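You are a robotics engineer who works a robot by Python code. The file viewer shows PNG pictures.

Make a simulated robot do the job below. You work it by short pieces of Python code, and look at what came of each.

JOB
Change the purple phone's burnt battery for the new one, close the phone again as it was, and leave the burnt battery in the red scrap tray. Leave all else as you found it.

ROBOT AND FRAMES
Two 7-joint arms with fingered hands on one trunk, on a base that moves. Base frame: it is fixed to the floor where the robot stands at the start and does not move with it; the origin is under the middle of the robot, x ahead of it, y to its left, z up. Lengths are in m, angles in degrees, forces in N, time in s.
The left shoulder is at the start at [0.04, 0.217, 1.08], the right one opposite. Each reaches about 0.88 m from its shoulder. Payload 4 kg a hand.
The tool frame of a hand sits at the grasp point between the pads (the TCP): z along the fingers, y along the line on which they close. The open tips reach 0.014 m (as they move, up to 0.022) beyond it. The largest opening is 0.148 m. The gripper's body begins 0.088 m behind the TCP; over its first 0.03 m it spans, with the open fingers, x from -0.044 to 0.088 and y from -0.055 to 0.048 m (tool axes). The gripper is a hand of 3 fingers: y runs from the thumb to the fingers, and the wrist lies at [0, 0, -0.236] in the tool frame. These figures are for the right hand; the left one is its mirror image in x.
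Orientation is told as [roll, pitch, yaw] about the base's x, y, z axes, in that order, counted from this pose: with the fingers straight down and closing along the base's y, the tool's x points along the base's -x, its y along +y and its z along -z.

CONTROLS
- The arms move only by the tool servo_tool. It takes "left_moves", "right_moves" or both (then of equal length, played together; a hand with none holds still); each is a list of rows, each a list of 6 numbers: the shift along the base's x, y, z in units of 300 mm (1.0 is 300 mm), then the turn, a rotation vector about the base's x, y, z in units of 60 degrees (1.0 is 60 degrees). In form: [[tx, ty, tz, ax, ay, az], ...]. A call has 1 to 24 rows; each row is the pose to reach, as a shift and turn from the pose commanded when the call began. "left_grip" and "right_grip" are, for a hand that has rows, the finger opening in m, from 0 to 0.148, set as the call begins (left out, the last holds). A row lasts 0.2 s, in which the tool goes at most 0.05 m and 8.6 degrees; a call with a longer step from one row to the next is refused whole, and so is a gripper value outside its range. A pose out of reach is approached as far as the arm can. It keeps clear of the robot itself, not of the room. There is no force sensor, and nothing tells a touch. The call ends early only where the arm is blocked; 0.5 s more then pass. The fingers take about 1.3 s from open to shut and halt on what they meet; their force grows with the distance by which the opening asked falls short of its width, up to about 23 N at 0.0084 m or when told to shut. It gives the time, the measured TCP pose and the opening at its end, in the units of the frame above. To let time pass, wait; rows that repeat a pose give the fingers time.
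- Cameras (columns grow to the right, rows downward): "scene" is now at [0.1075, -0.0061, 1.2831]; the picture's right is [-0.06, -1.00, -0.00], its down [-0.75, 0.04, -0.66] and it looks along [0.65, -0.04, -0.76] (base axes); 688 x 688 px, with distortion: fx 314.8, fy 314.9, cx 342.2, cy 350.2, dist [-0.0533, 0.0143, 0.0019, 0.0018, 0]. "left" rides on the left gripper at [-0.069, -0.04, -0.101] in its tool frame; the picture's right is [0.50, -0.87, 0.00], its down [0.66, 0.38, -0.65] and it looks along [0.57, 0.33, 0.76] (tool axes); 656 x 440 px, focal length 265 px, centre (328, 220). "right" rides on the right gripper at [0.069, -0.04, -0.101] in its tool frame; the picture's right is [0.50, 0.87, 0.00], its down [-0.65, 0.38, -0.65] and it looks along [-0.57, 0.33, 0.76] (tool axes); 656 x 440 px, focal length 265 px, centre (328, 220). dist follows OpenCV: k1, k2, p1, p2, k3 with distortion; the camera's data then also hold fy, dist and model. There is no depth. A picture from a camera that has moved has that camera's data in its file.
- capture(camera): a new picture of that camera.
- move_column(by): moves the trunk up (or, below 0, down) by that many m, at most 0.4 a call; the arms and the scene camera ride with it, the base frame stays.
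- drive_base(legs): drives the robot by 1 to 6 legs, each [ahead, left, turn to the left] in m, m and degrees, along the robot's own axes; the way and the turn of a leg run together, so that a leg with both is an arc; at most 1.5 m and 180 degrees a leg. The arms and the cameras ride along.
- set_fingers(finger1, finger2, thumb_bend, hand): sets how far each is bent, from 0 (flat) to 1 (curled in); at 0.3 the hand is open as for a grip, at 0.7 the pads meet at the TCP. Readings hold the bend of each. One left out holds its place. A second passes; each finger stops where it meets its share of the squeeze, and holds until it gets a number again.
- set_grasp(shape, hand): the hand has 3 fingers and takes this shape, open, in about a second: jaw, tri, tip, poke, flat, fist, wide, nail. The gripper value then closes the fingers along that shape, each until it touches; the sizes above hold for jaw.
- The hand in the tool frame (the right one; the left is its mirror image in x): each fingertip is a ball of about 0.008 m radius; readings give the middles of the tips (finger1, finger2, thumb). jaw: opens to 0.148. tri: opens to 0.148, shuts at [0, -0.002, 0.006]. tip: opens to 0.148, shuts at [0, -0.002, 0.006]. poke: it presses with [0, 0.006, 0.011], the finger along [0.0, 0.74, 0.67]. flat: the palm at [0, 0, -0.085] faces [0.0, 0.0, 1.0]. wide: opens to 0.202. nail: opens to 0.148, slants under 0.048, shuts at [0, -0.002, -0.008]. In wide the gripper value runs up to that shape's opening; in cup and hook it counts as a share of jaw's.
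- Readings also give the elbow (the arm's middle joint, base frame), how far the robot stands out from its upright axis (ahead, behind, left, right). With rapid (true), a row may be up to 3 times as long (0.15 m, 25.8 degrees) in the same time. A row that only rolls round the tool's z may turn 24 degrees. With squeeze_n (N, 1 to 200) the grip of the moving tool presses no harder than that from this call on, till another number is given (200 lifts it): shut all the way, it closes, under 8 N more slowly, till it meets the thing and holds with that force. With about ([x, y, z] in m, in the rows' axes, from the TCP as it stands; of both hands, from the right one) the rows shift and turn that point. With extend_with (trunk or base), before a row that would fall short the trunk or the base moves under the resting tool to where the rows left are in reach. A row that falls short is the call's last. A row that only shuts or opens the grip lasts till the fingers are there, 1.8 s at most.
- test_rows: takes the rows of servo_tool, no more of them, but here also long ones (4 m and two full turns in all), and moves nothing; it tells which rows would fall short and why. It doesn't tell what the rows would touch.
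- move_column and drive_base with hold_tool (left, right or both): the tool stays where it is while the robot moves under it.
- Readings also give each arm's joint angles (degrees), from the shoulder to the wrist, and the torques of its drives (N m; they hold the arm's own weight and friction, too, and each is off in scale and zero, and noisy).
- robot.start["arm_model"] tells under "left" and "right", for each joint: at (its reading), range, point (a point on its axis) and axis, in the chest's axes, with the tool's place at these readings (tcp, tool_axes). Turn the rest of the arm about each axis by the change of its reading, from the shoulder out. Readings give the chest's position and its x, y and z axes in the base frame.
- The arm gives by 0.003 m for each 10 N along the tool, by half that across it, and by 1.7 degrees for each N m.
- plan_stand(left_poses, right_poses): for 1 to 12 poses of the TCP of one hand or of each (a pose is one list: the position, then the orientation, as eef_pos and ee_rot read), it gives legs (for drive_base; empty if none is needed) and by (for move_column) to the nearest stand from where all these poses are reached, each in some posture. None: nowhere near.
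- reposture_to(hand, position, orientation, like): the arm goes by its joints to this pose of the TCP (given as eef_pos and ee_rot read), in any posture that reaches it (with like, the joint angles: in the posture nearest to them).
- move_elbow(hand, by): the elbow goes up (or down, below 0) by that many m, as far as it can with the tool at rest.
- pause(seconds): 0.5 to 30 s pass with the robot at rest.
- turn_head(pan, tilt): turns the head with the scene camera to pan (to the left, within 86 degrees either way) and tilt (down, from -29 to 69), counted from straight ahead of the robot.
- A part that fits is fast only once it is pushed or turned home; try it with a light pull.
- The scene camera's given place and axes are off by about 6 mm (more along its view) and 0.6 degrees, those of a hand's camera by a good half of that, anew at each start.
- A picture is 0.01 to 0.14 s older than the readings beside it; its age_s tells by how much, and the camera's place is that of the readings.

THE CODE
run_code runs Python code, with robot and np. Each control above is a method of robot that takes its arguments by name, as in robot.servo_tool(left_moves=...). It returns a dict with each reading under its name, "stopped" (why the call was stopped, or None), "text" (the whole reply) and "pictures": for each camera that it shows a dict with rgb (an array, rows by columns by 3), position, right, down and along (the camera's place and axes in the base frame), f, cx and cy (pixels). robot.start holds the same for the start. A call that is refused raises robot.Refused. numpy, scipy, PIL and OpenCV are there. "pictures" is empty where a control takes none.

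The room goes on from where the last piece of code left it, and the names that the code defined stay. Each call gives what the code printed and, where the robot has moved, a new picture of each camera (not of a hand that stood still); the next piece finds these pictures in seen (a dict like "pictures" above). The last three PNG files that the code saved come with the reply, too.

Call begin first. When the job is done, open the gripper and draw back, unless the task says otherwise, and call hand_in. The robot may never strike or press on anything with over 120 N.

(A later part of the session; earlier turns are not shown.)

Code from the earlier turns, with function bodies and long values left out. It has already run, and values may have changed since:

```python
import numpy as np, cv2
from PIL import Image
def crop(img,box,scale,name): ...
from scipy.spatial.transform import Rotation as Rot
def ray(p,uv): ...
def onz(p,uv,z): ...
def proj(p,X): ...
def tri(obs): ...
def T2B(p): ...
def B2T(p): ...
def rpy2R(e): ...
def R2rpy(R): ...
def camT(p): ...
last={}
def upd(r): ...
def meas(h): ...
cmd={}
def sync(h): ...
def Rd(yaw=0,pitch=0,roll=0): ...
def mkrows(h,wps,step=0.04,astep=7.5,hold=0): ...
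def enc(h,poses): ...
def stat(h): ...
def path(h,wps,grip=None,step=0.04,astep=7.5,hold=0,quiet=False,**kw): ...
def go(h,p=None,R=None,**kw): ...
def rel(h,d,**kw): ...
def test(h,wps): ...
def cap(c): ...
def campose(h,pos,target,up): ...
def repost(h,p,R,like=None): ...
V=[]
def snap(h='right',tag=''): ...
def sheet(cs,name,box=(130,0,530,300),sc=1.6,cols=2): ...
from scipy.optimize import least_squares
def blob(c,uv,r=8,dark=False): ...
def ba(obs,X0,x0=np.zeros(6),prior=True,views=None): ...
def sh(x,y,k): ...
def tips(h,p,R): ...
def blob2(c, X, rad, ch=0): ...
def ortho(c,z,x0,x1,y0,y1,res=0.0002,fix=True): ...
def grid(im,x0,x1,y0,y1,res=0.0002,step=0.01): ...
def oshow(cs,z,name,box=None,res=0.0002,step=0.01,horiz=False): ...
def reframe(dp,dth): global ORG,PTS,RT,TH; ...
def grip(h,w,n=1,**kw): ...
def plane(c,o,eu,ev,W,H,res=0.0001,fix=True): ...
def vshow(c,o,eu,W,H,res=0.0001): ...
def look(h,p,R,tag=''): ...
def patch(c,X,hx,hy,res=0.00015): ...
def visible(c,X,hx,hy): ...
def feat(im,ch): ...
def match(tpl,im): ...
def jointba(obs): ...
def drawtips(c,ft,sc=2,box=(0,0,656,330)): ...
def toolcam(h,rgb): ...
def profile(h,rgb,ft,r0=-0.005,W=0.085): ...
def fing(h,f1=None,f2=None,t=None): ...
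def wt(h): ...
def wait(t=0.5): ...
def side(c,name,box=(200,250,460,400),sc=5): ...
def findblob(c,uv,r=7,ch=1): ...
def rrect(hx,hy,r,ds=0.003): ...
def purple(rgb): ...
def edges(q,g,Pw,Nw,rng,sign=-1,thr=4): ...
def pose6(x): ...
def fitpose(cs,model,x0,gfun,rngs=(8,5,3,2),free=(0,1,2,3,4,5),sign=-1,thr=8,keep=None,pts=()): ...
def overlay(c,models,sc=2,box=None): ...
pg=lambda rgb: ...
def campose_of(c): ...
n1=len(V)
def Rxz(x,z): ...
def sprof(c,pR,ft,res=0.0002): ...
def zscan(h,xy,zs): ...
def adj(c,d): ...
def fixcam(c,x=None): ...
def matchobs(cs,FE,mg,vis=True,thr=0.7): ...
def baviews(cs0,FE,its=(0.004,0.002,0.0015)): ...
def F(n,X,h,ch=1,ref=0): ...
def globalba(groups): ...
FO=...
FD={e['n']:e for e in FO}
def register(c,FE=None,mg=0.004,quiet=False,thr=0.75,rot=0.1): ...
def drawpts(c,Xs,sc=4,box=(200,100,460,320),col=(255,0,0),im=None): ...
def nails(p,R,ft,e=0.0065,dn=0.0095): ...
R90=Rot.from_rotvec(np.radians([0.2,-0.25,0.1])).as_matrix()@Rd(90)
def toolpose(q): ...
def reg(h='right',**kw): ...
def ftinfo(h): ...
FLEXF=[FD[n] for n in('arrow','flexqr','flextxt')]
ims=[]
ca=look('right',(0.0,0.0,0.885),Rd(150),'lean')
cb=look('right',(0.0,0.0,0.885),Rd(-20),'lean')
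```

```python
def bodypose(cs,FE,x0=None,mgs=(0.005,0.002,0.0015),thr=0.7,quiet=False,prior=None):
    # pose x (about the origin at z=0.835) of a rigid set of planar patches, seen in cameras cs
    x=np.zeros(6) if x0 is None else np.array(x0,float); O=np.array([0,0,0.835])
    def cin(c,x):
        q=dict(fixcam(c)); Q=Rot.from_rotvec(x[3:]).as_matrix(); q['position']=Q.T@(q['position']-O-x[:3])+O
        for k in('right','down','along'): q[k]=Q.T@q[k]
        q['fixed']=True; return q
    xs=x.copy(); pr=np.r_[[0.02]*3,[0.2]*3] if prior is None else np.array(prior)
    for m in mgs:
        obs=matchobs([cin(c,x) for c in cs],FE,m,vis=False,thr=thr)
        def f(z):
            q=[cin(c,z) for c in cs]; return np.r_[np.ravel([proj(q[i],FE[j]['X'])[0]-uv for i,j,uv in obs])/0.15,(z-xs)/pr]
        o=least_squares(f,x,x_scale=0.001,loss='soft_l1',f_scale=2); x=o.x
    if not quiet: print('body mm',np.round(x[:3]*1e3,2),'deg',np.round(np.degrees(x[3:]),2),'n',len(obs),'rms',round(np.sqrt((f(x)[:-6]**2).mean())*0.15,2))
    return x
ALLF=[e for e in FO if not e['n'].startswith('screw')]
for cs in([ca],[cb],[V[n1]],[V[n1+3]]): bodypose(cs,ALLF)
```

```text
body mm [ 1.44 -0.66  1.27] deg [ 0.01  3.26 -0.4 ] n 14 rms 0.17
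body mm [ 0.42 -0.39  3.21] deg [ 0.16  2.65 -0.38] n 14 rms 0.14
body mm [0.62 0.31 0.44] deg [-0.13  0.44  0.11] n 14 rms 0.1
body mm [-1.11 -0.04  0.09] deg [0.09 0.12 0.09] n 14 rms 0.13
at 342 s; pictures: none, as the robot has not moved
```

```python
go('right',(-0.029,-0.005,0.88),Rd(90))
fing('right',0.50,0.50,0.30); wait(0.5)
go('right',(-0.029,-0.005,0.8475),R90,step=0.008); wait(); print(wt('right'))
xb=bodypose([snap()],ALLF,x0=[0,0,0.002,0,0.045,0])
for x in(-0.026,-0.024,-0.023,-0.022,-0.021,-0.020):
    go('right',(x,-0.005,0.8475),quiet=True,hold=1); print(x,np.round(wt('right')[:2,0]*1e3,1),end=' '); xb=bodypose([snap()],ALLF,x0=xb)
    if np.degrees(xb[4])<1.0: break
```

```text
right t=345.0 pos [-0.0283 -0.0049  0.8808] rpy [ 0.1 -0.2 89.9] err mm [0.7 0.1 0.8] deg [ 0.2  0.1 -0.1] w 0.1464 stopped None
bend [0.36, 0.37, 0.31] r [69.9 67.  81.7] z [10.  10.2  5.3] None
right t=348.4 pos [-0.0292 -0.0056  0.848 ] rpy [-0.2 -0.1 90. ] err mm [-0.2 -0.6  0.5] deg [-0.1  0.1 -0.2] w 0.1101 stopped None
[[-0.0586 -0.0557  0.8389]
 [-0.0571  0.0433  0.8375]
 [ 0.0567 -0.0062  0.8438]]
body mm [ 1.23 -0.83  2.18] deg [ 0.36  2.73 -0.35] n 13 rms 0.16
-0.026 [-55.7 -55.5] body mm [-0.31 -0.04  1.13] deg [ 0.39  2.87 -0.31] n 13 rms 0.17
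-0.024 [-51.6 -51.4] body mm [ 0.78 -0.82  1.3 ] deg [ 0.3   2.89 -0.36] n 13 rms 0.17
-0.023 [-51.5 -51.3] body mm [ 0.47 -2.23  0.15] deg [ 0.31  2.79 -0.45] n 13 rms 0.18
-0.022 [-51.  -51.1] body mm [ 0.39 -2.21  0.15] deg [ 0.31  2.74 -0.45] n 13 rms 0.17
-0.021 [-49.2 -49.2] body mm [-1.37 -0.2   1.77] deg [ 0.46  2.86 -0.33] n 13 rms 0.16
-0.02 [-48.9 -48.8] body mm [ 0.74 -0.62  0.51] deg [ 0.49  2.81 -0.4 ] n 13 rms 0.15
at 352 s; pictures: scene, right
```

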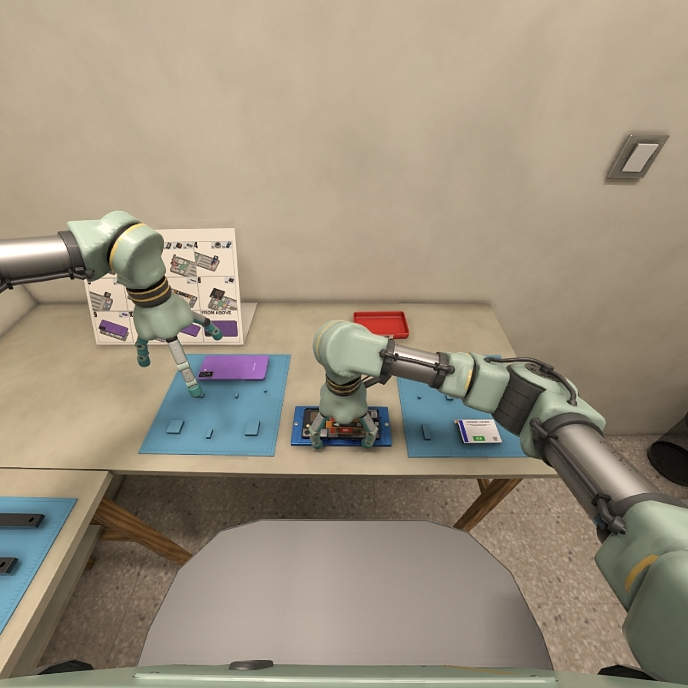

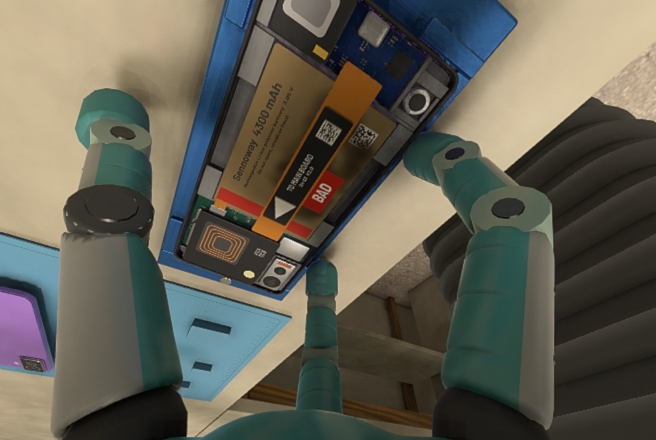

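```python
ftinfo('right'); print(wt('right'))
go('right',(-0.031,-0.005,0.849),quiet=True,squeeze_n=10)
for i in range(3): fing('right',0.50,0.50)
wait(0.5); ftinfo('right'); print(wt('right'))
```

```text
r [51.8 56.4 87.3] zt [ 8.6 10.3  4.8] w 0.107 [0.46, 0.43, 0.3]
[[-0.0489 -0.0493  0.8395]
 [-0.0488  0.0436  0.8376]
 [ 0.0662 -0.006   0.8432]]
bend [0.5, 0.5, 0.3] r [45.8 45.5 86.6] z [6.  6.5 4.4] None
bend [0.5, 0.5, 0.3] r [45.8 45.5 86.6] z [6.  6.5 5.1] None
bend [0.5, 0.5, 0.3] r [45.8 45.5 86.6] z [6.  6.5 5.1] None
 r [45.8 45.5 86.6] zt [6.  6.5 5.1] w 0.1015 [0.5, 0.5, 0.3]
[[-0.055  -0.0454  0.843 ]
 [-0.054   0.0337  0.8428]
 [ 0.0549 -0.006   0.8447]]
at 356 s; pictures: scene, right
```

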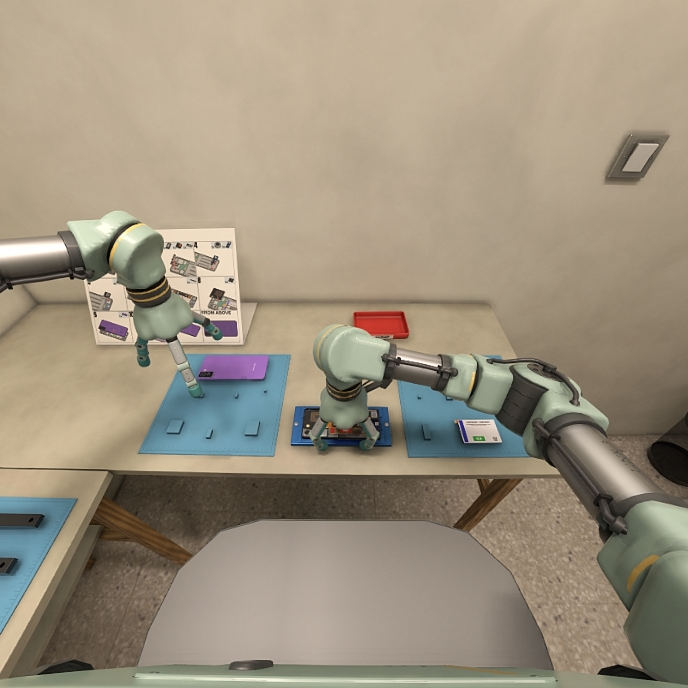

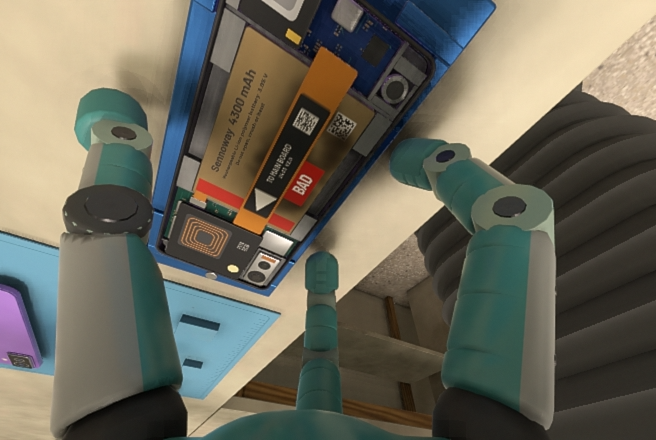

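```python
for x in(-0.025,-0.023,-0.022,-0.021,-0.020,-0.019,-0.018):
    go('right',(x,-0.003,0.8465),quiet=True,hold=1); print(x,np.round(wt('right')[:2,[0,2]].ravel()*1e3,1),end=' '); xb=bodypose([snap()],ALLF,x0=xb)
    if np.degrees(xb[4])<1.0: break
```

```text
-0.025 [-49.8 840.3 -48.8 840.1] body mm [-1.08  0.09  1.85] deg [ 0.34  2.78 -0.33] n 13 rms 0.16
-0.023 [-46.3 840.7 -45.3 840.5] body mm [-0.71  0.6   1.69] deg [ 0.49  2.8  -0.37] n 13 rms 0.17
-0.022 [-45.2 840.9 -44.2 840.7] body mm [ 0.63 -0.73 -0.33] deg [0.41 0.05 0.31] n 13 rms 0.17
at 358 s; pictures: scene, right
```

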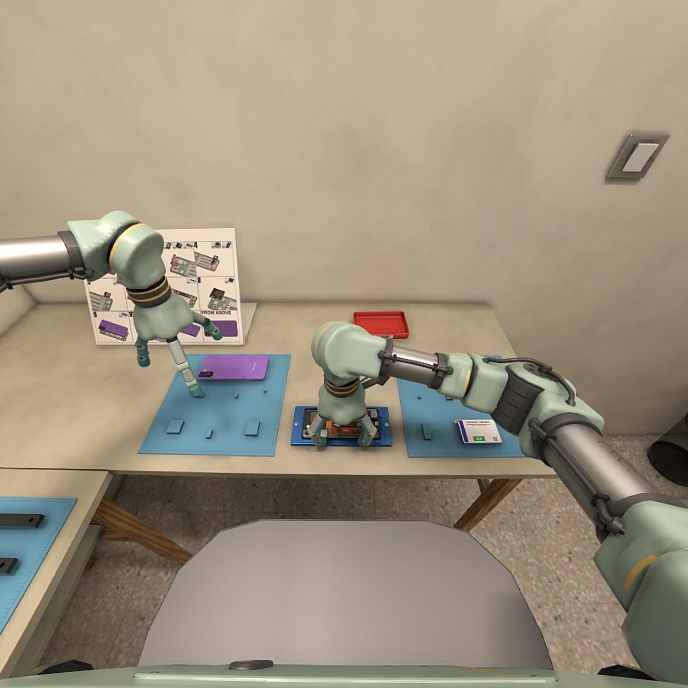

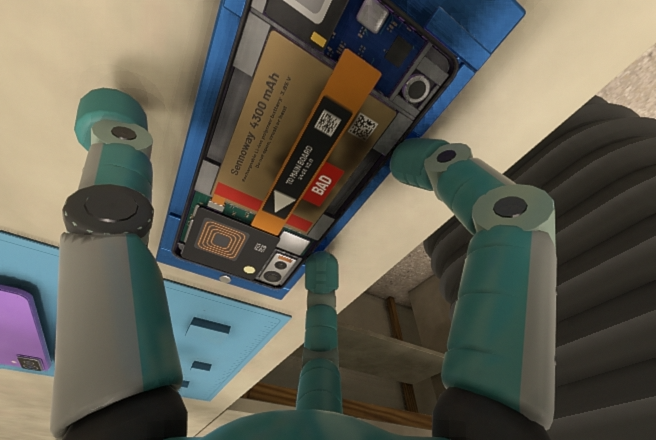

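```python
go('right',(-0.026,-0.003,0.8465),quiet=True); go('right',(-0.026,-0.02,0.90),step=0.015)
upd(robot.set_grasp(shape='nail',hand='right')); grip('right',0.036,2,squeeze_n=10)
go('right',(-0.0095,-0.06,0.90))
ftinfo('left')
path('left',[((0.006,0.20,0.93),Rd(0)),((0.006,0.128,0.875),Rd(0))]); wait(); print(wt('left'),last['left_joint angles'])
for z in(0.858,0.854,0.852,0.851,0.850,0.849,0.848):
    go('left',(0.006,0.128,z),step=0.008,quiet=True,hold=1); print(z,np.round(meas('left')[0]*1e3,1),np.round(R2rpy(meas('left')[1]),1),np.round(wt('left')[2]*1e3,1))
```

```text
right t=360.2 pos [-0.0271 -0.0204  0.8991] rpy [-0.3 -0.2 89.7] err mm [-1.1 -0.4 -0.9] deg [ 0.  -0.  -0.5] w 0.1016 stopped None
right t=364.9 pos [-0.0133 -0.0583  0.8982] rpy [-0.2 -0.2 89.8] err mm [-3.8  1.7 -1.8] deg [ 0.   0.1 -0.4] w 0.036 stopped None
 r [82.5 82.  82.1] zt [5.9 5.7 6.1] w 0.1472 [0.3, 0.29, 0.31]
left t=367.6 pos [0.0058 0.1278 0.8785] rpy [0.3 0.2 0.1] err mm [-0.2 -0.2  3.5] deg [0.3 0.2 0.1] w 0.1472 stopped None
[[ 0.0775  0.1694  0.8721]
 [-0.0648  0.1689  0.8728]
 [ 0.0072  0.0458  0.8717]] [95.5, 28.6, -116.9, 103.1, -112.6, 77.2, -37.5]
0.858 [  5.9 128.9 858.3] [0.2 0.2 0.2] [  6.7  46.8 851.9]
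0.854 [  4.8 128.8 855.7] [0.2 0.2 0.2] [  5.7  46.8 849.3]
0.852 [  6.1 127.1 853.7] [0.2 0.2 0.2] [  7.   45.  847.3]
0.851 [  6.3 127.3 853.3] [0.2 0.2 0.2] [  7.2  45.2 846.9]
0.85 [  4.7 128.1 850.8] [0.2 0.2 0.2] [  5.6  46.1 844.4]
0.849 [  5.7 126.7 850.5] [0.2 0.2 0.2] [  6.6  44.6 844.1]
0.848 [  5.  127.2 850.3] [-0.1  0.1  0.1] [  5.9  45.1 844.3]
at 373 s; pictures: scene, right, left
```

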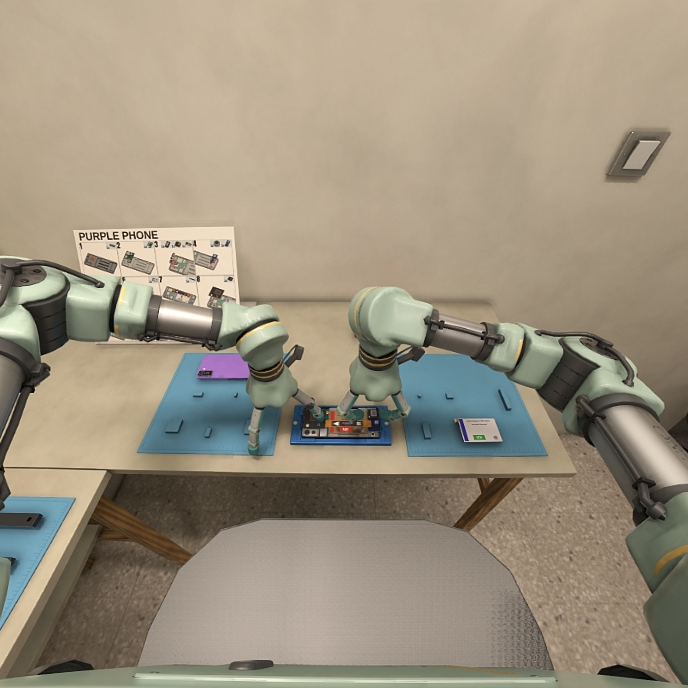

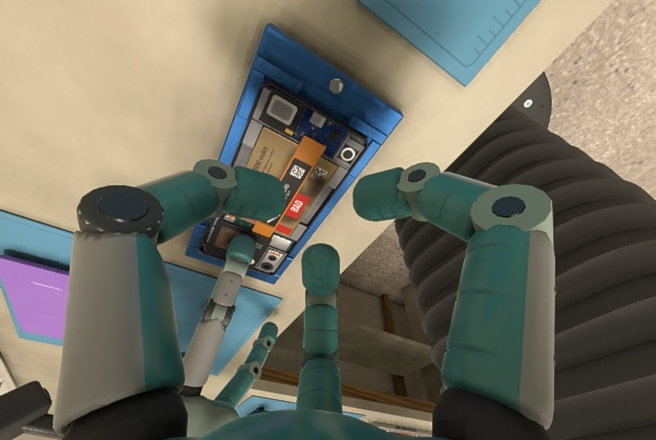

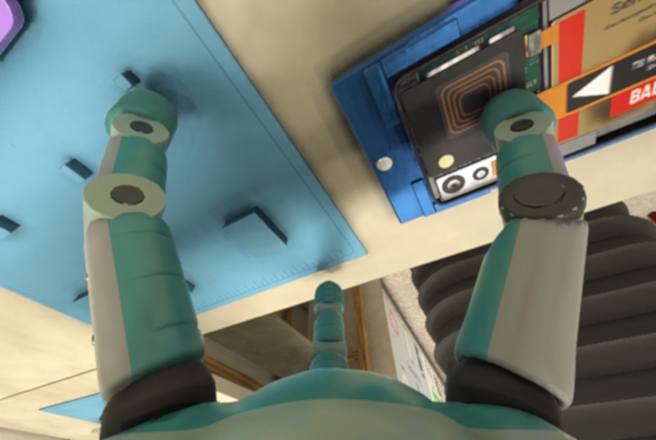

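```python
go('left',(0.006,0.128,0.845),quiet=True,hold=1); stat('left')
test('right',[((-0.0095,-0.0168,0.87),R90),((-0.0095,-0.0168,0.836),R90)])
path('right',[((-0.0095,-0.0168,0.87),R90),((-0.0095,-0.0168,0.845),R90)],step=0.015); q=reg(rot=0.3)
def servo(h,target,R=None,n=3,tol=0.0005,axes=(1,1,0),**kw):
    for i in range(n):
        q=reg(h,**kw); e=(np.array(target)-q['tcp'])*axes
        if np.abs(e).max()<tol: break
        go(h,cmd[h][0]+e,R,quiet=True,hold=1)
    return q
q=servo('right',(-0.0088,-0.0165,0),rot=0.3)
p=cmd['right'][0].copy()
for z in(0.840,0.838,0.837,0.836,0.835,0.834):
    go('right',(p[0],p[1],z),step=0.004,quiet=True,hold=1); q=reg(rot=0.3)
    if q['tcp'][2]-z>0.0022 and q['tcp'][2]<0.8372: break
stat('left')
```

```text
left t=374.1 pos [0.0051 0.1289 0.8478] rpy [-0.4  0.1  0.1] err mm [-0.9  0.9  2.8] deg [-0.4  0.1  0.2] w 0.1475 stopped None
every row is in reach
right fingertips at the last pose, as now bent (base frame): [[0.702, -0.159, 0.844], [0.719, -0.119, 0.844], [0.747, -0.153, 0.844]]
right t=375.9 pos [-0.0093 -0.0188  0.8442] rpy [-0.2 -0.2 89.7] err mm [ 0.2 -2.  -0.8] deg [ 0.   0.1 -0.5] w 0.036 stopped None
cmd [ -9.5 -16.8 845. ] reg tcp [-10.2 -16.8 844.5] [-0.6  0.3 89.5] meas [ -9.3 -18.8 844.2]
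cmd [ -9.5 -16.8 845. ] reg tcp [-10.2 -16.8 844.5] [-0.6  0.3 89.5] meas [ -9.3 -18.8 844.2]
cmd [ -8.1 -16.5 845. ] reg tcp [ -8.3 -15.9 844.9] [-0.5  0.3 89.6] meas [ -8.4 -15.8 843.6]
cmd [ -8.6 -17.1 845. ] reg tcp [ -9.2 -16.1 844.7] [-0.5  0.3 89.6] meas [ -8.3 -17.7 844. ]
cmd [ -8.6 -17.1 840. ] reg tcp [ -9.8 -15.2 840.8] [-0.3  0.3 89.6] meas [-10.5 -16.1 841. ]
cmd [ -8.6 -17.1 838. ] reg tcp [ -9.8 -15.5 839.6] [-0.4  0.3 89.6] meas [ -9.  -17.1 838.5]
cmd [ -8.6 -17.1 837. ] reg tcp [ -8.7 -16.5 838.8] [-0.2  0.8 89.6] meas [ -8.6 -18.9 837.7]
cmd [ -8.6 -17.1 836. ] reg tcp [ -8.6 -15.8 837.3] [-0.3  0.6 89.6] meas [ -8.4 -18.4 837.1]
cmd [ -8.6 -17.1 835. ] reg tcp [ -8.7 -15.9 837.2] [-0.3  0.6 89.6] meas [ -8.4 -18.5 836.8]
cmd [ -8.6 -17.1 834. ] reg tcp [ -8.7 -15.9 837. ] [-0.4  0.6 89.6] meas [ -8.4 -18.6 836.7]
left t=380.3 pos [0.0046 0.1267 0.8494] rpy [-0.6  0.   0. ] err mm [-1.4 -1.3  4.4] deg [-0.6 -0.   0. ] w 0.1478 stopped None
at 380 s; pictures: scene, right
```

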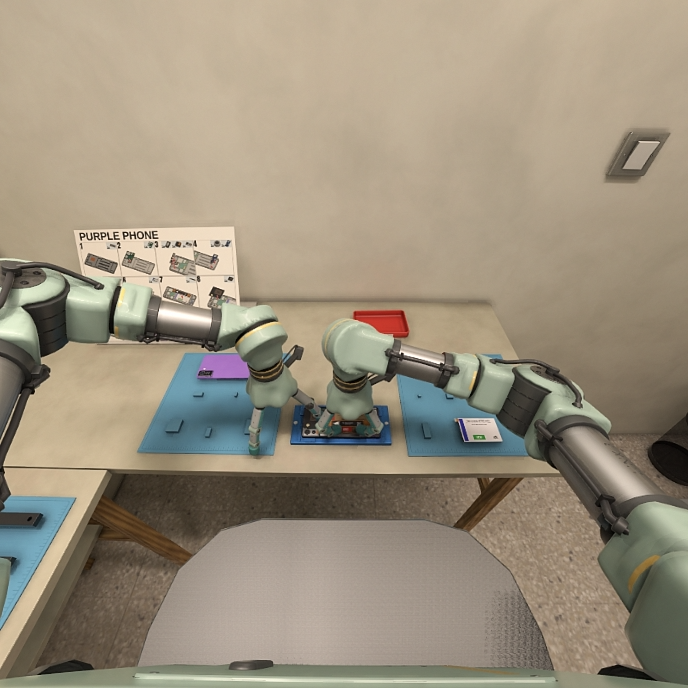

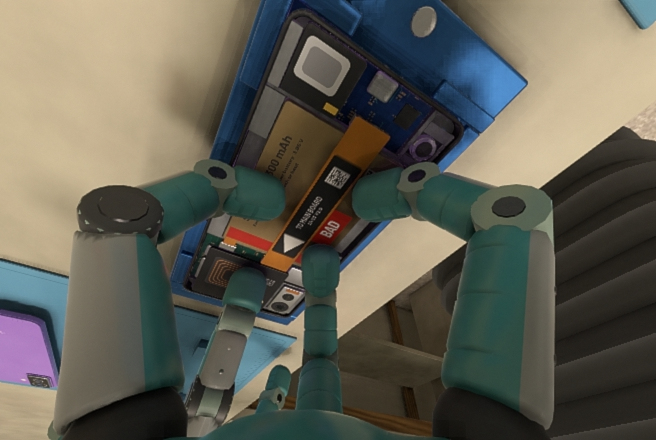

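```python
grip('right',0.0,2,squeeze_n=5); wait(0.7); q=reg(rot=0.3); ftinfo('right')
grip('right',0.0,2,squeeze_n=9); wait(0.7); q=reg(rot=0.3); ftinfo('right')
xf=bodypose([q],FLEXF,prior=[.005]*3+[.03]*3)
ims=[]
for z in(0.8365,0.838,0.8395,0.841):
    go('right',(p[0],p[1],z),step=0.003,quiet=True,hold=1); q=reg(rot=0.5); ftinfo('right'); xf=bodypose([q],FLEXF,x0=xf,prior=[.005]*3+[.03]*3); ims.append(cv2.resize(q['rgb'][0:320,160:540],None,fx=1.5,fy=1.5,interpolation=cv2.INTER_CUBIC))
    if xf[2]>0.0015: break
while len(ims)%2: ims.append(ims[0]*0)
Image.fromarray(np.vstack([np.hstack(ims[i:i+2]) for i in range(0,len(ims),2)])).save('a.png')
```

```text
cmd [ -8.6 -17.1 834. ] reg tcp [ -9.4 -17.9 836.1] [-0.4  0.5 89.5] meas [ -8.9 -19.5 837. ]
 r [18.4 19.2 17.1] zt [-9.1 -9.1 -9. ] w 0.0229 [0.7, 0.69, 0.58]
cmd [ -8.6 -17.1 834. ] reg tcp [ -8.6 -17.9 835.8] [-0.7  0.4 89.4] meas [ -8.6 -19.3 836.2]
 r [16.9 13.5 17.1] zt [ -9.4 -11.6  -9. ] w 0.0196 [0.71, 0.73, 0.58]
body mm [ 0.17 -0.25  0.59] deg [0.15 0.01 0.13] n 2 rms 0.0
cmd [ -8.6 -17.1 836.5] reg tcp [ -8.9 -17.9 836.2] [-0.5  0.4 89.5] meas [ -8.9 -19.3 836.6]
 r [16.9 13.5 17.1] zt [ -9.4 -11.6  -9. ] w 0.0191 [0.71, 0.73, 0.58]
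body mm [ 0.06 -0.12  0.35] deg [0.1  0.   0.12] n 2 rms 0.0
cmd [ -8.6 -17.1 838. ] reg tcp [ -9.1 -16.3 838. ] [-0.6  0.3 89.8] meas [ -8.1 -17.7 838. ]
 r [ 9.4 13.5 10.4] zt [-10.9  -9.6 -10.7] w 0.0116 [0.75, 0.73, 0.61]
code57:15: RuntimeWarning: Mean of empty slice.
  if not quiet: print('body mm',np.round(x[:3]*1e3,2),'deg',np.round(np.degrees(x[3:]),2),'n',len(obs),'rms',round(np.sqrt((f(x)[:-6]**2).mean())*0.15,2))
body mm [ 0.06 -0.12  0.35] deg [0.1  0.   0.12] n 0 rms nan
cmd [ -8.6 -17.1 839.5] reg tcp [ -9.1 -16.4 840.2] [-0.6  0.3 89.8] meas [ -8.1 -16.5 839.2]
 r [7.5 8.4 5.5] zt [-7.1 -7.8 -7. ] w 0.0 [0.74, 0.74, 0.65]
body mm [-3.17 -0.92  1.08] deg [ 0.04  0.   -0.11] n 1 rms 0.0
cmd [ -8.6 -17.1 841. ] reg tcp [ -9.1 -15.7 841.6] [-0.2  0.3 89.8] meas [ -8.2 -16.2 841.5]
 r [6.6 8.4 5.5] zt [-7.  -7.8 -7. ] w 0.0 [0.74, 0.74, 0.65]
body mm [-3.21 -0.88  1.11] deg [ 0.04  0.   -0.12] n 1 rms 0.0
at 387 s; pictures: scene, right, a.png
```

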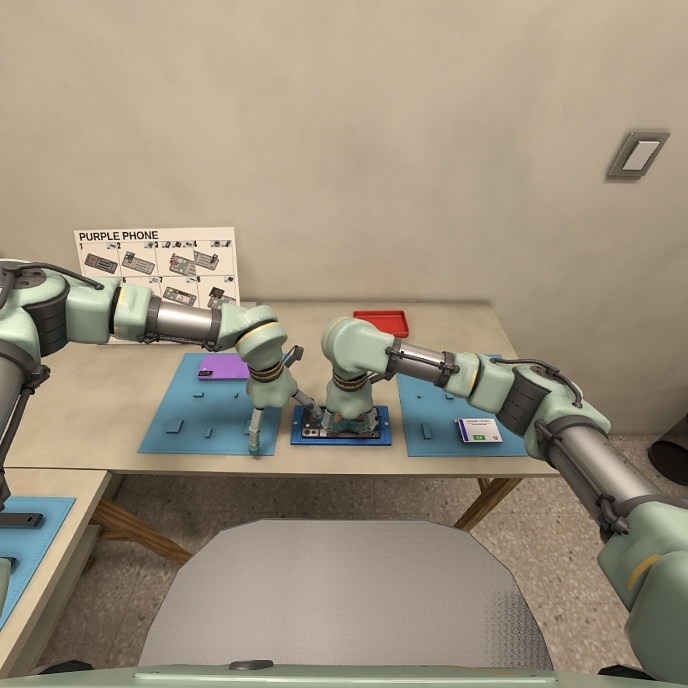

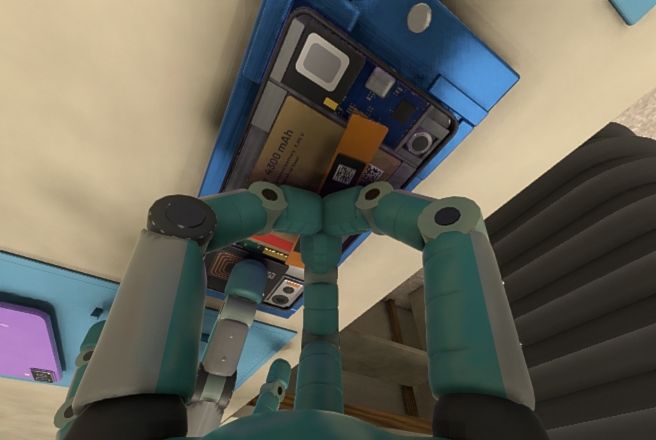

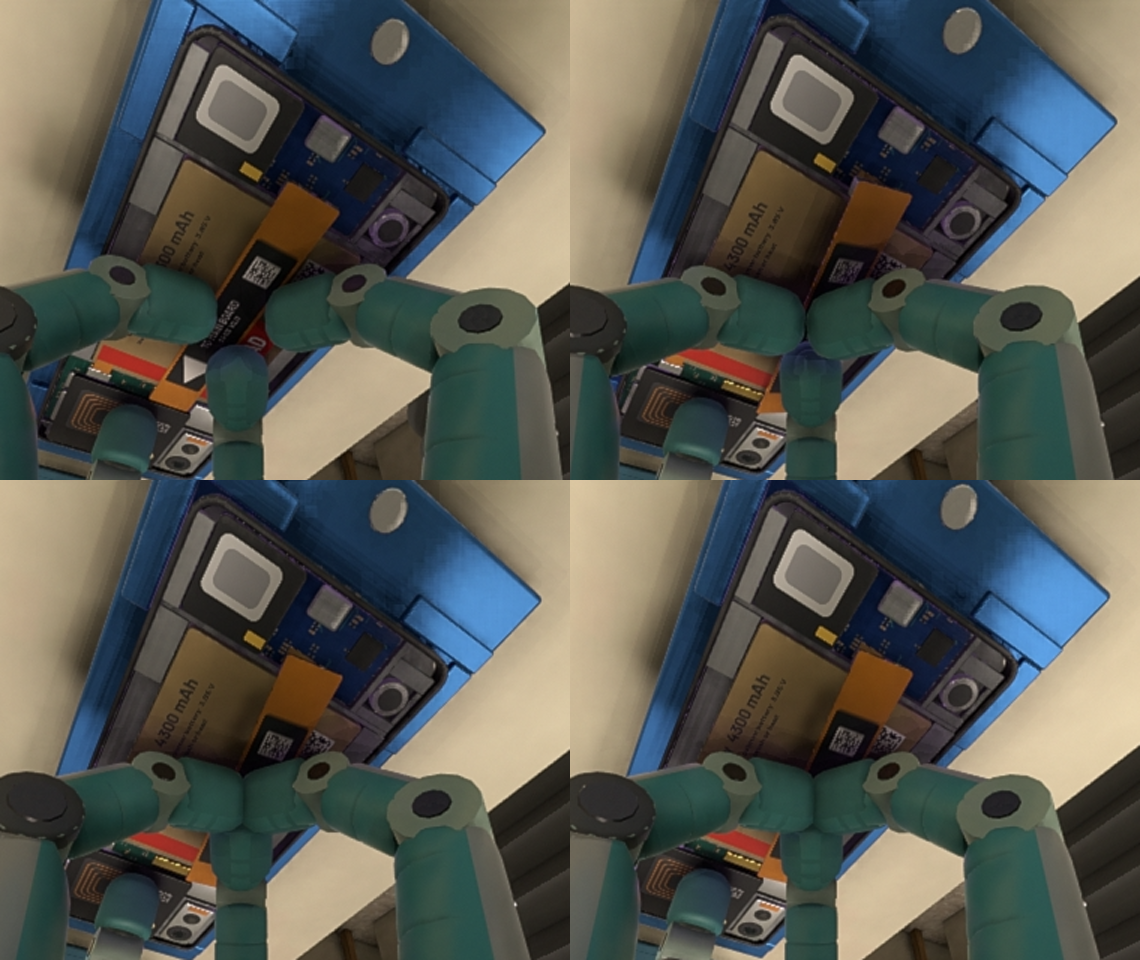

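```python
grip('right',0.04,2); wait(0.5)
go('right',(p[0],p[1],0.862),step=0.006); upd(robot.set_grasp(shape='nail',hand='right')) ; grip('right',0.075,2); wait(0.5)
q=reg(rot=0.3); qa=q
Image.fromarray(grid(ortho(q,0.838,-0.05,0.05,-0.09,0.09,0.00013),-0.05,0.05,-0.09,0.09,0.00013,0.005)).save('a.png')
```

```text
right t=390.3 pos [-0.0099 -0.0175  0.8625] rpy [-0.4 -0.1 89.9] err mm [-1.3 -0.5  0.5] deg [-0.1 -0.1 -0.3] w 0.0393 stopped None
cmd [ -8.6 -17.1 862. ] reg tcp [ -9.4 -16.4 862.9] [-0.4  0.1 89.8] meas [ -9.9 -18.1 862. ]
at 394 s; pictures: scene, right, a.png
```

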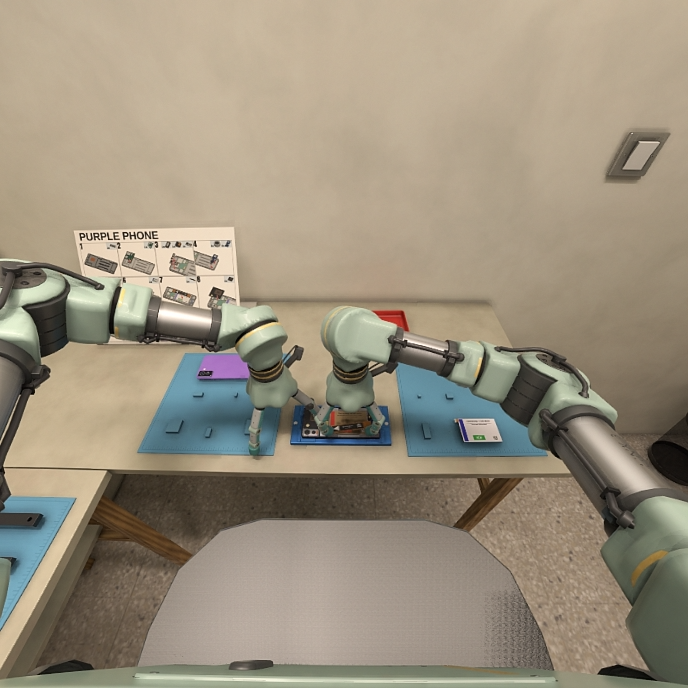

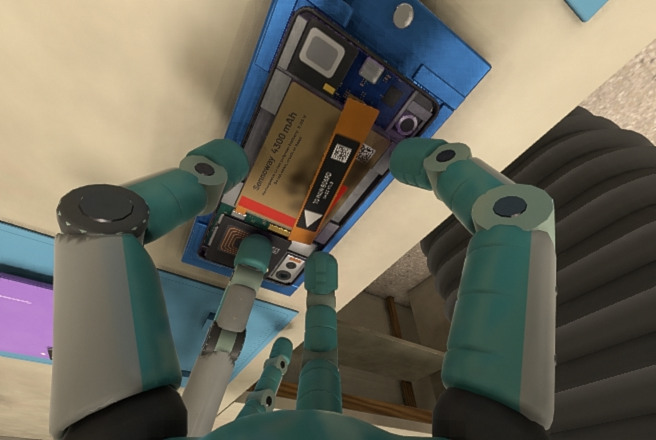

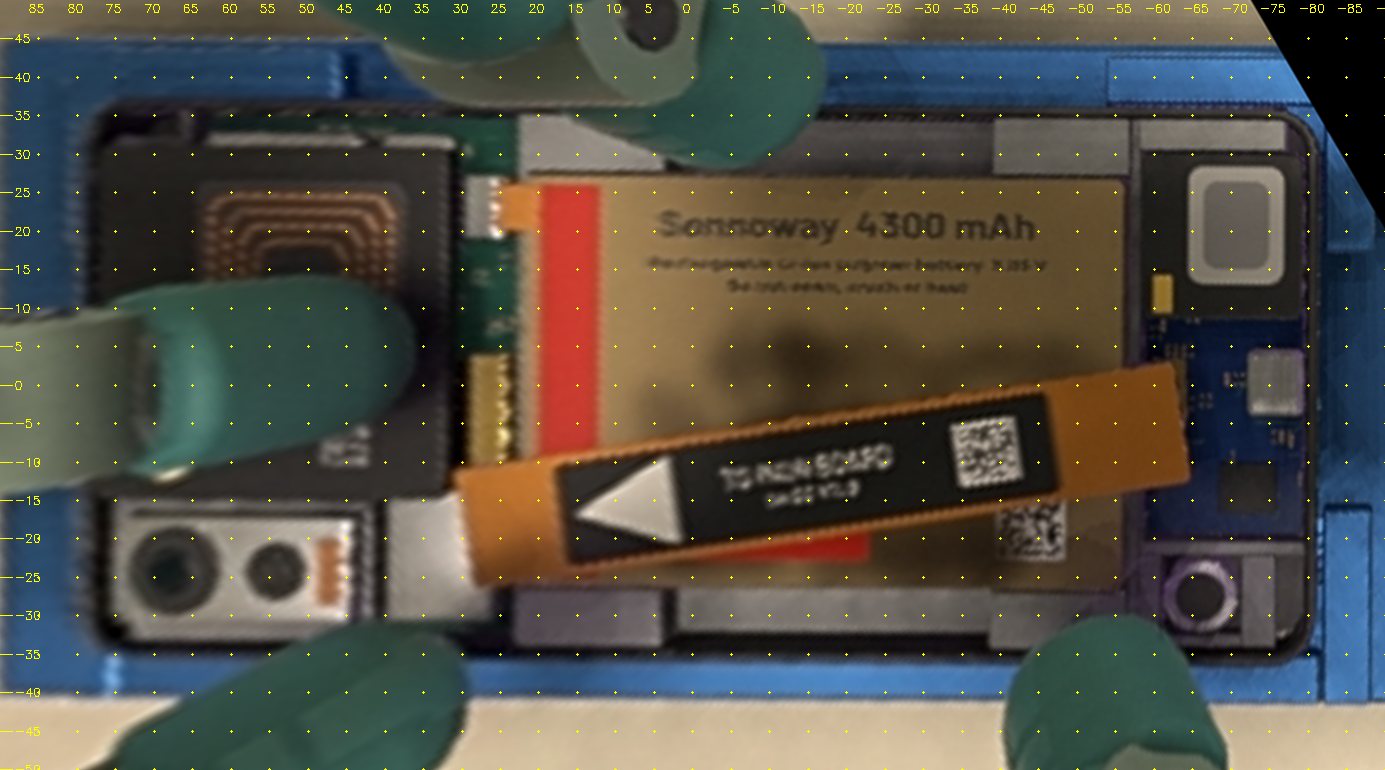

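```python
go('left',(0.006,0.128,0.856),step=0.005,quiet=True); go('left',(0.006,0.24,0.93))
qs=[qa]
for yaw in(150,30):
    go('right',(-0.005,-0.016,0.865),Rd(yaw),quiet=True); wait(); qs.append(reg(rot=0.3))
xf=bodypose(qs,FLEXF,x0=[-0.0088,0.0006,0.001,0,0,np.radians(8.2)],prior=[.005]*3+[.05,.01,.05])
O=np.array([0,0,0.835])
def bpt(x,X): return Rot.from_rotvec(x[3:]).apply(np.array(X)-O)+O+x[:3]
FLEXC=np.array([-0.0051,-0.0155,0.8364])
print(bpt(xf,FLEXC),bpt(xf,FLEXC+[0,0.048,0]),bpt(xf,FLEXC-[0,0.048,0]))
oshow(qs[1:],0.837,'a.png',box=(-0.045,0.045,-0.09,0.09),res=0.00014,step=0.005)
```

```text
left t=396.6 pos [0.0051 0.2391 0.9319] rpy [-0.2  0.1  0.2] err mm [-0.9 -0.9  1.9] deg [-0.2  0.1  0.3] w 0.1479 stopped None
register: too few 1
cmd [ -5. -16. 865.] reg tcp [ -5.1 -16.1 865. ] [ -0.3  -0.  149.8] meas [ -5.4 -16.5 865.1]
cmd [ -5. -16. 865.] reg tcp [ -5.3 -14.7 865. ] [-0.5  0.1 30. ] meas [ -5.  -15.9 864.5]
body mm [-9.66  0.16 -0.12] deg [ 0.13 -0.    9.04] n 9 rms 0.62
[-0.0123 -0.016   0.8362] [-0.0198  0.0315  0.8364] [-0.0047 -0.0634  0.8361]
at 403 s; pictures: scene, right, left, a.png
```

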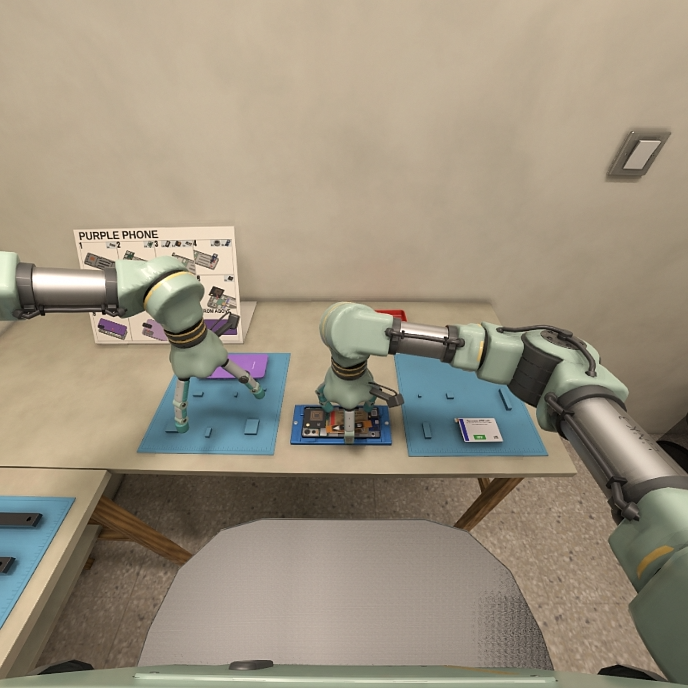

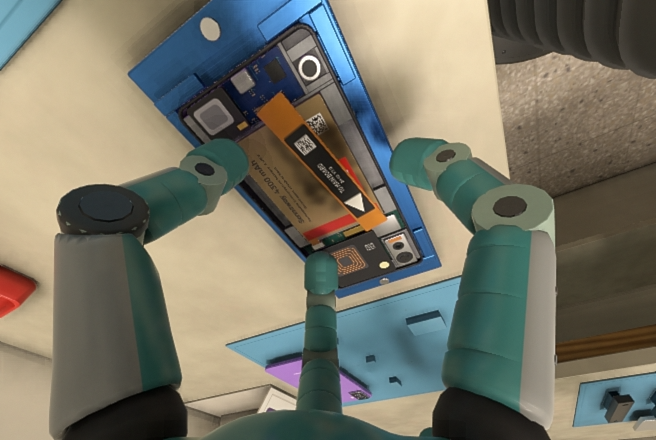

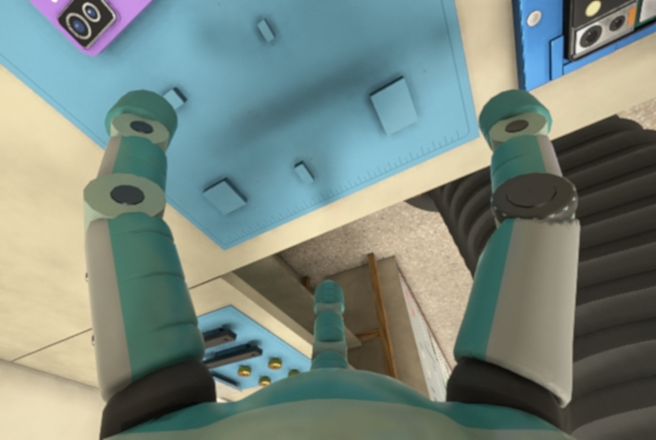

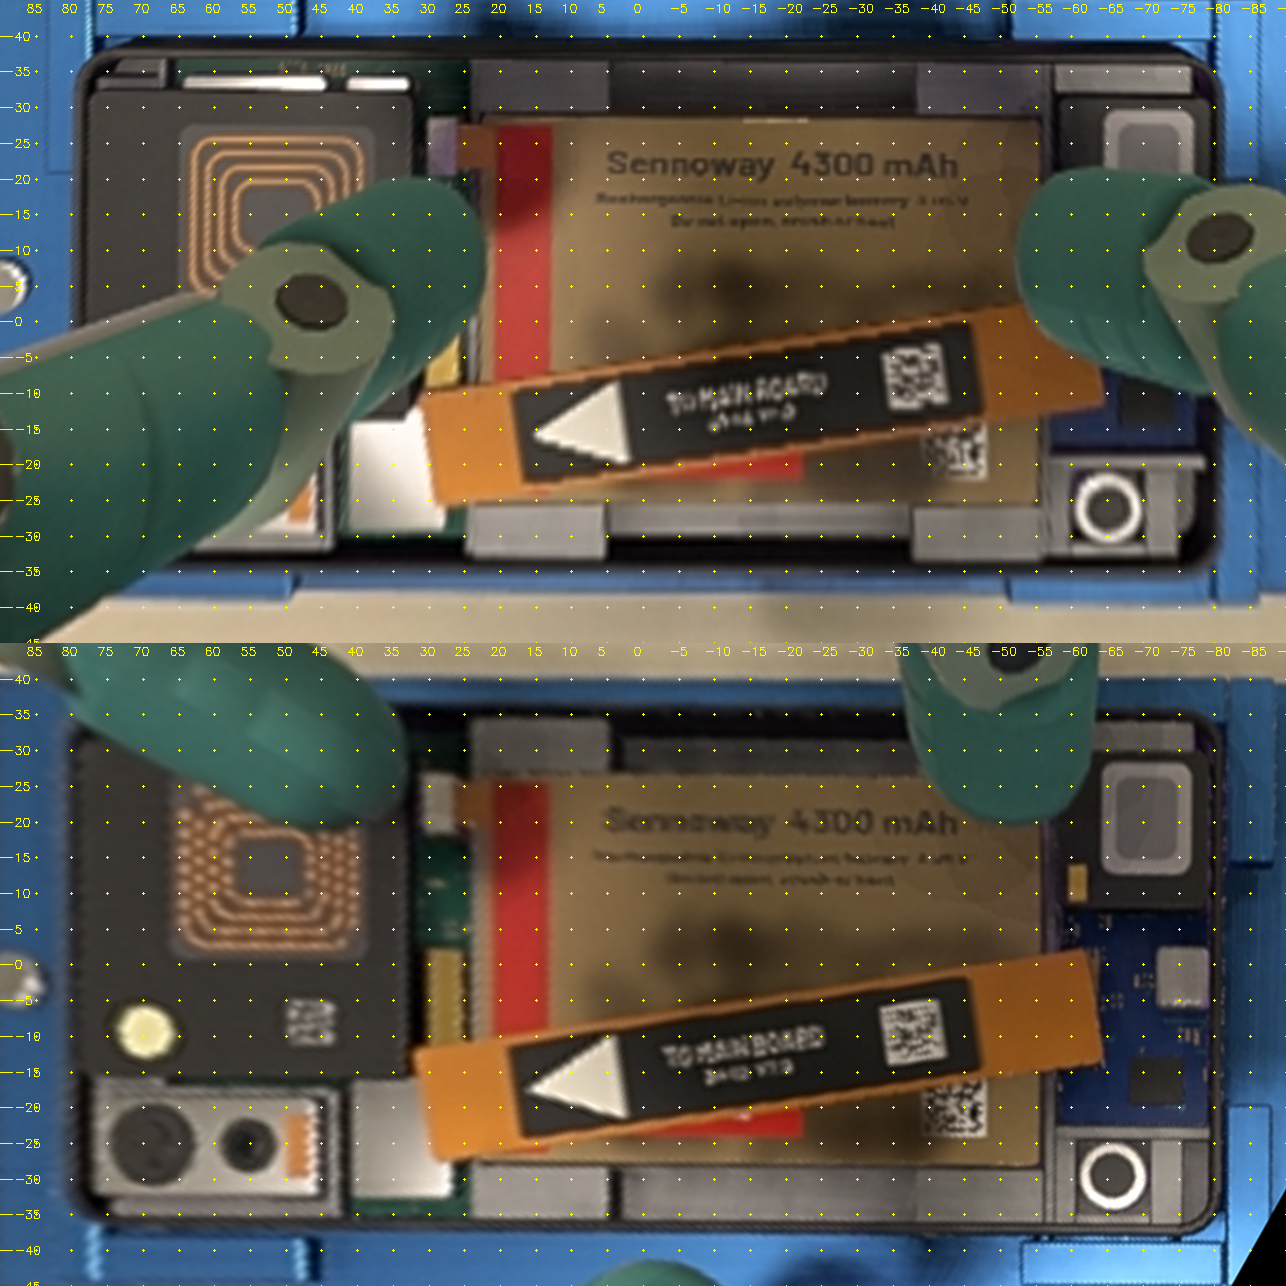

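```python
DRC=Rot.from_rotvec(np.radians([0.2,-0.25,0.1])).as_matrix()
Rf=DRC@Rd(99.3)
go('right',(-0.0163,-0.0166,0.86),Rf,grip=0.031,quiet=True); wait(1.5); ftinfo('right')
go('right',(-0.0163,-0.0166,0.844),step=0.008,quiet=True,hold=1)
q=servo('right',(-0.0163,-0.0166,0),rot=0.3)
def touchdown(h,zs,zc,margin=0.0018,**kw):
    p=cmd[h][0].copy()
    for z in zs:
        go(h,(p[0],p[1],z),step=0.004,quiet=True,hold=1); q=reg(h,**kw)
        if q['tcp'][2]-z>margin and q['tcp'][2]<zc: break
    return q
q=touchdown('right',(0.840,0.838,0.837,0.836,0.835,0.8343),0.8372,rot=0.3)
print(np.round(nails(q['tcp'],q['R'],last['right_fingertips'],e=0.0054)*1e3,1))
crop(q['rgb'],(200,80,460,320),4,'a.png')
```

```text
r [23.2 23.5 24.1] zt [-7.6 -8.6 -8.3] w 0.0303 [0.67, 0.67, 0.55]
cmd [-16.3 -16.6 844. ] reg tcp [-17.4 -15.7 844.3] [-0.6  0.5 99.2] meas [-16.4 -16.  843.6]
cmd [-15.2 -17.5 844. ] reg tcp [-16.4 -16.8 844.9] [-0.5  0.5 99.2] meas [-15.4 -17.9 844.7]
cmd [-15.2 -17.5 840. ] reg tcp [-15.8 -16.3 841. ] [-0.4  0.8 99.3] meas [-16.  -17.6 840. ]
cmd [-15.2 -17.5 838. ] reg tcp [-15.8 -16.4 838.6] [-0.4  0.9 99.3] meas [-14.6 -18.  838.1]
cmd [-15.2 -17.5 837. ] reg tcp [-15.7 -16.5 837.3] [-0.4  0.9 99.3] meas [-15.3 -17.8 836.3]
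cmd [-15.2 -17.5 836. ] reg tcp [-16.1 -16.4 837.2] [-0.4  0.7 99.2] meas [-15.7 -17.8 836.4]
cmd [-15.2 -17.5 835. ] reg tcp [-16.1 -16.  837. ] [-0.4  0.7 99.3] meas [-16.6 -16.8 836.1]
[[-22.6 -32.6 835.3]
 [-26.6  -2.8 835.2]
 [  2.4 -13.  835.9]]
at 412 s; pictures: scene, right, a.png
```

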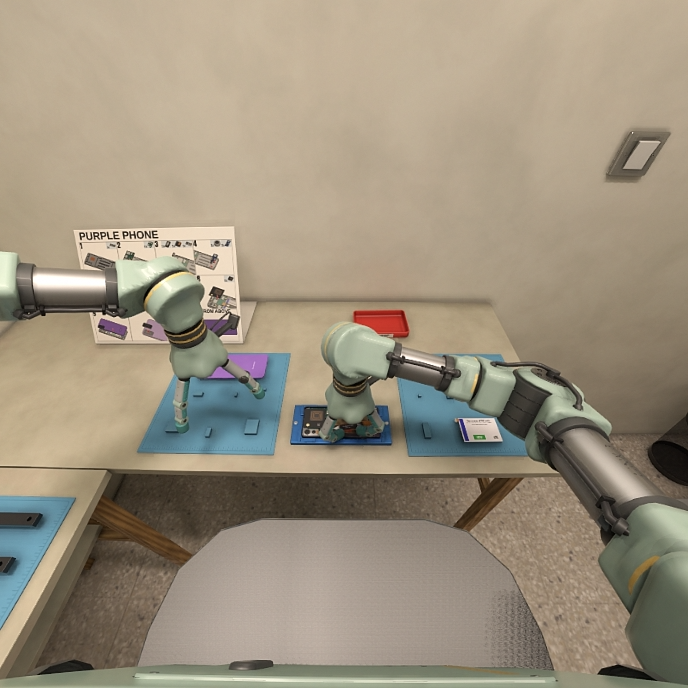

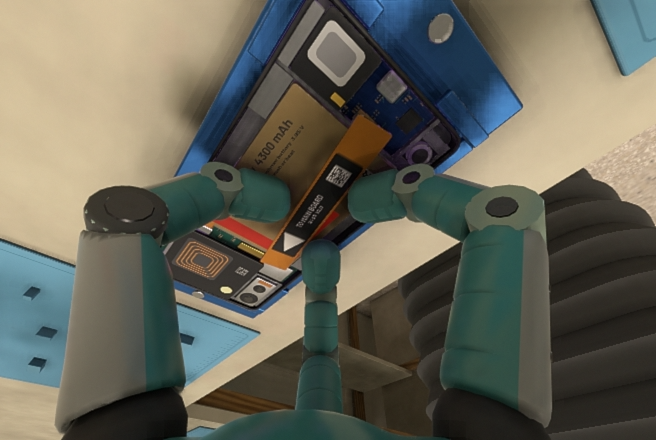

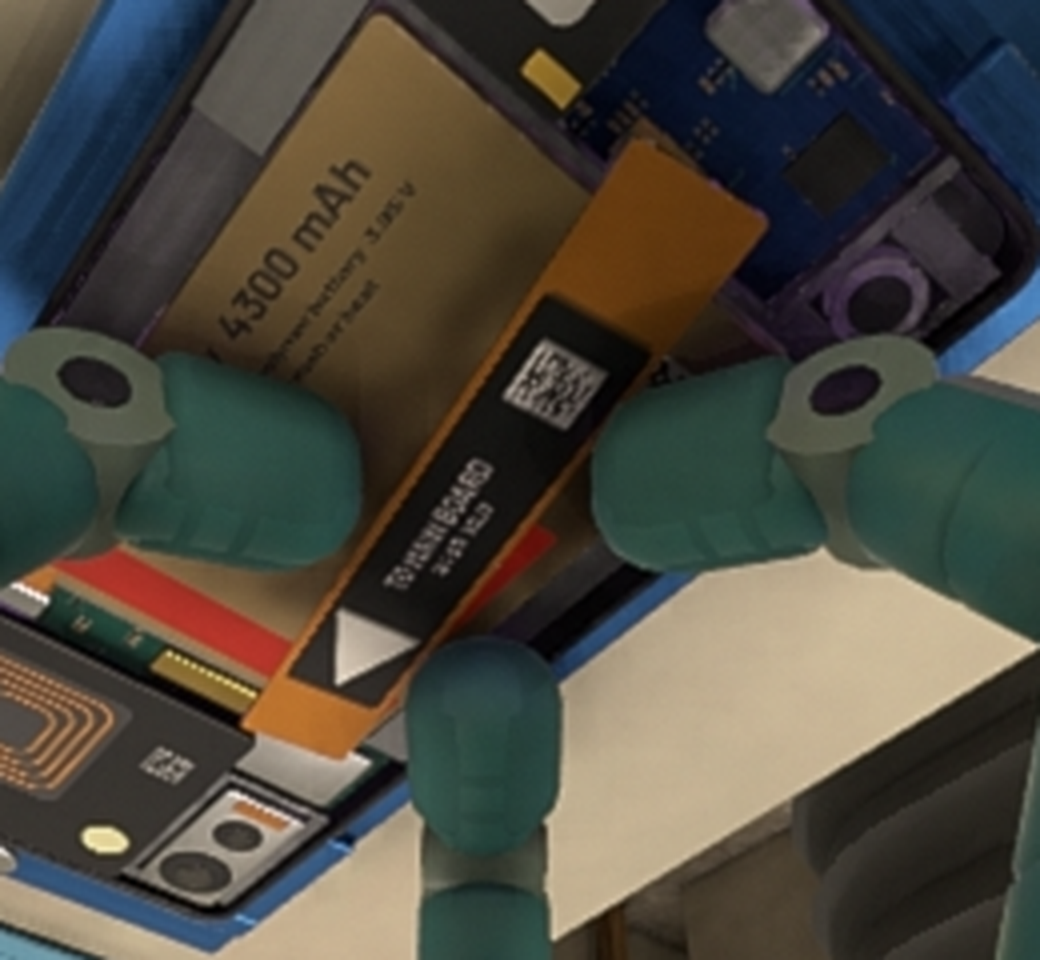

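```python
p=cmd['right'][0].copy()
go('right',(p[0],p[1],0.8345),quiet=True)
grip('right',0.0,2,squeeze_n=4); wait(0.7); q=reg(rot=0.3); ftinfo('right')
ims=[cv2.resize(q['rgb'][60:320,190:470],None,fx=2.4,fy=2.4,interpolation=cv2.INTER_CUBIC)]
go('right',(p[0],p[1],0.844),step=0.003,quiet=True,hold=1); q=reg(rot=0.3); ftinfo('right')
ims.append(cv2.resize(q['rgb'][60:320,190:470],None,fx=2.4,fy=2.4,interpolation=cv2.INTER_CUBIC))
Image.fromarray(np.hstack(ims)).save('a.png')
```

```text
cmd [-15.2 -17.5 834.5] reg tcp [-16.1 -15.3 835.8] [-0.5  0.4 99.2] meas [-16.8 -16.2 834.8]
 r [14.  14.6 18.6] zt [-10.7  -8.9  -8.7] w 0.0194 [0.72, 0.72, 0.57]
cmd [-15.2 -17.5 844. ] reg tcp [-15.3 -16.  844.4] [-0.4  0.4 99.2] meas [-14.2 -17.3 842.9]
 r [14.  14.6 18. ] zt [-10.7  -8.9  -9.1] w 0.0188 [0.72, 0.72, 0.57]
at 416 s; pictures: scene, right, a.png
```

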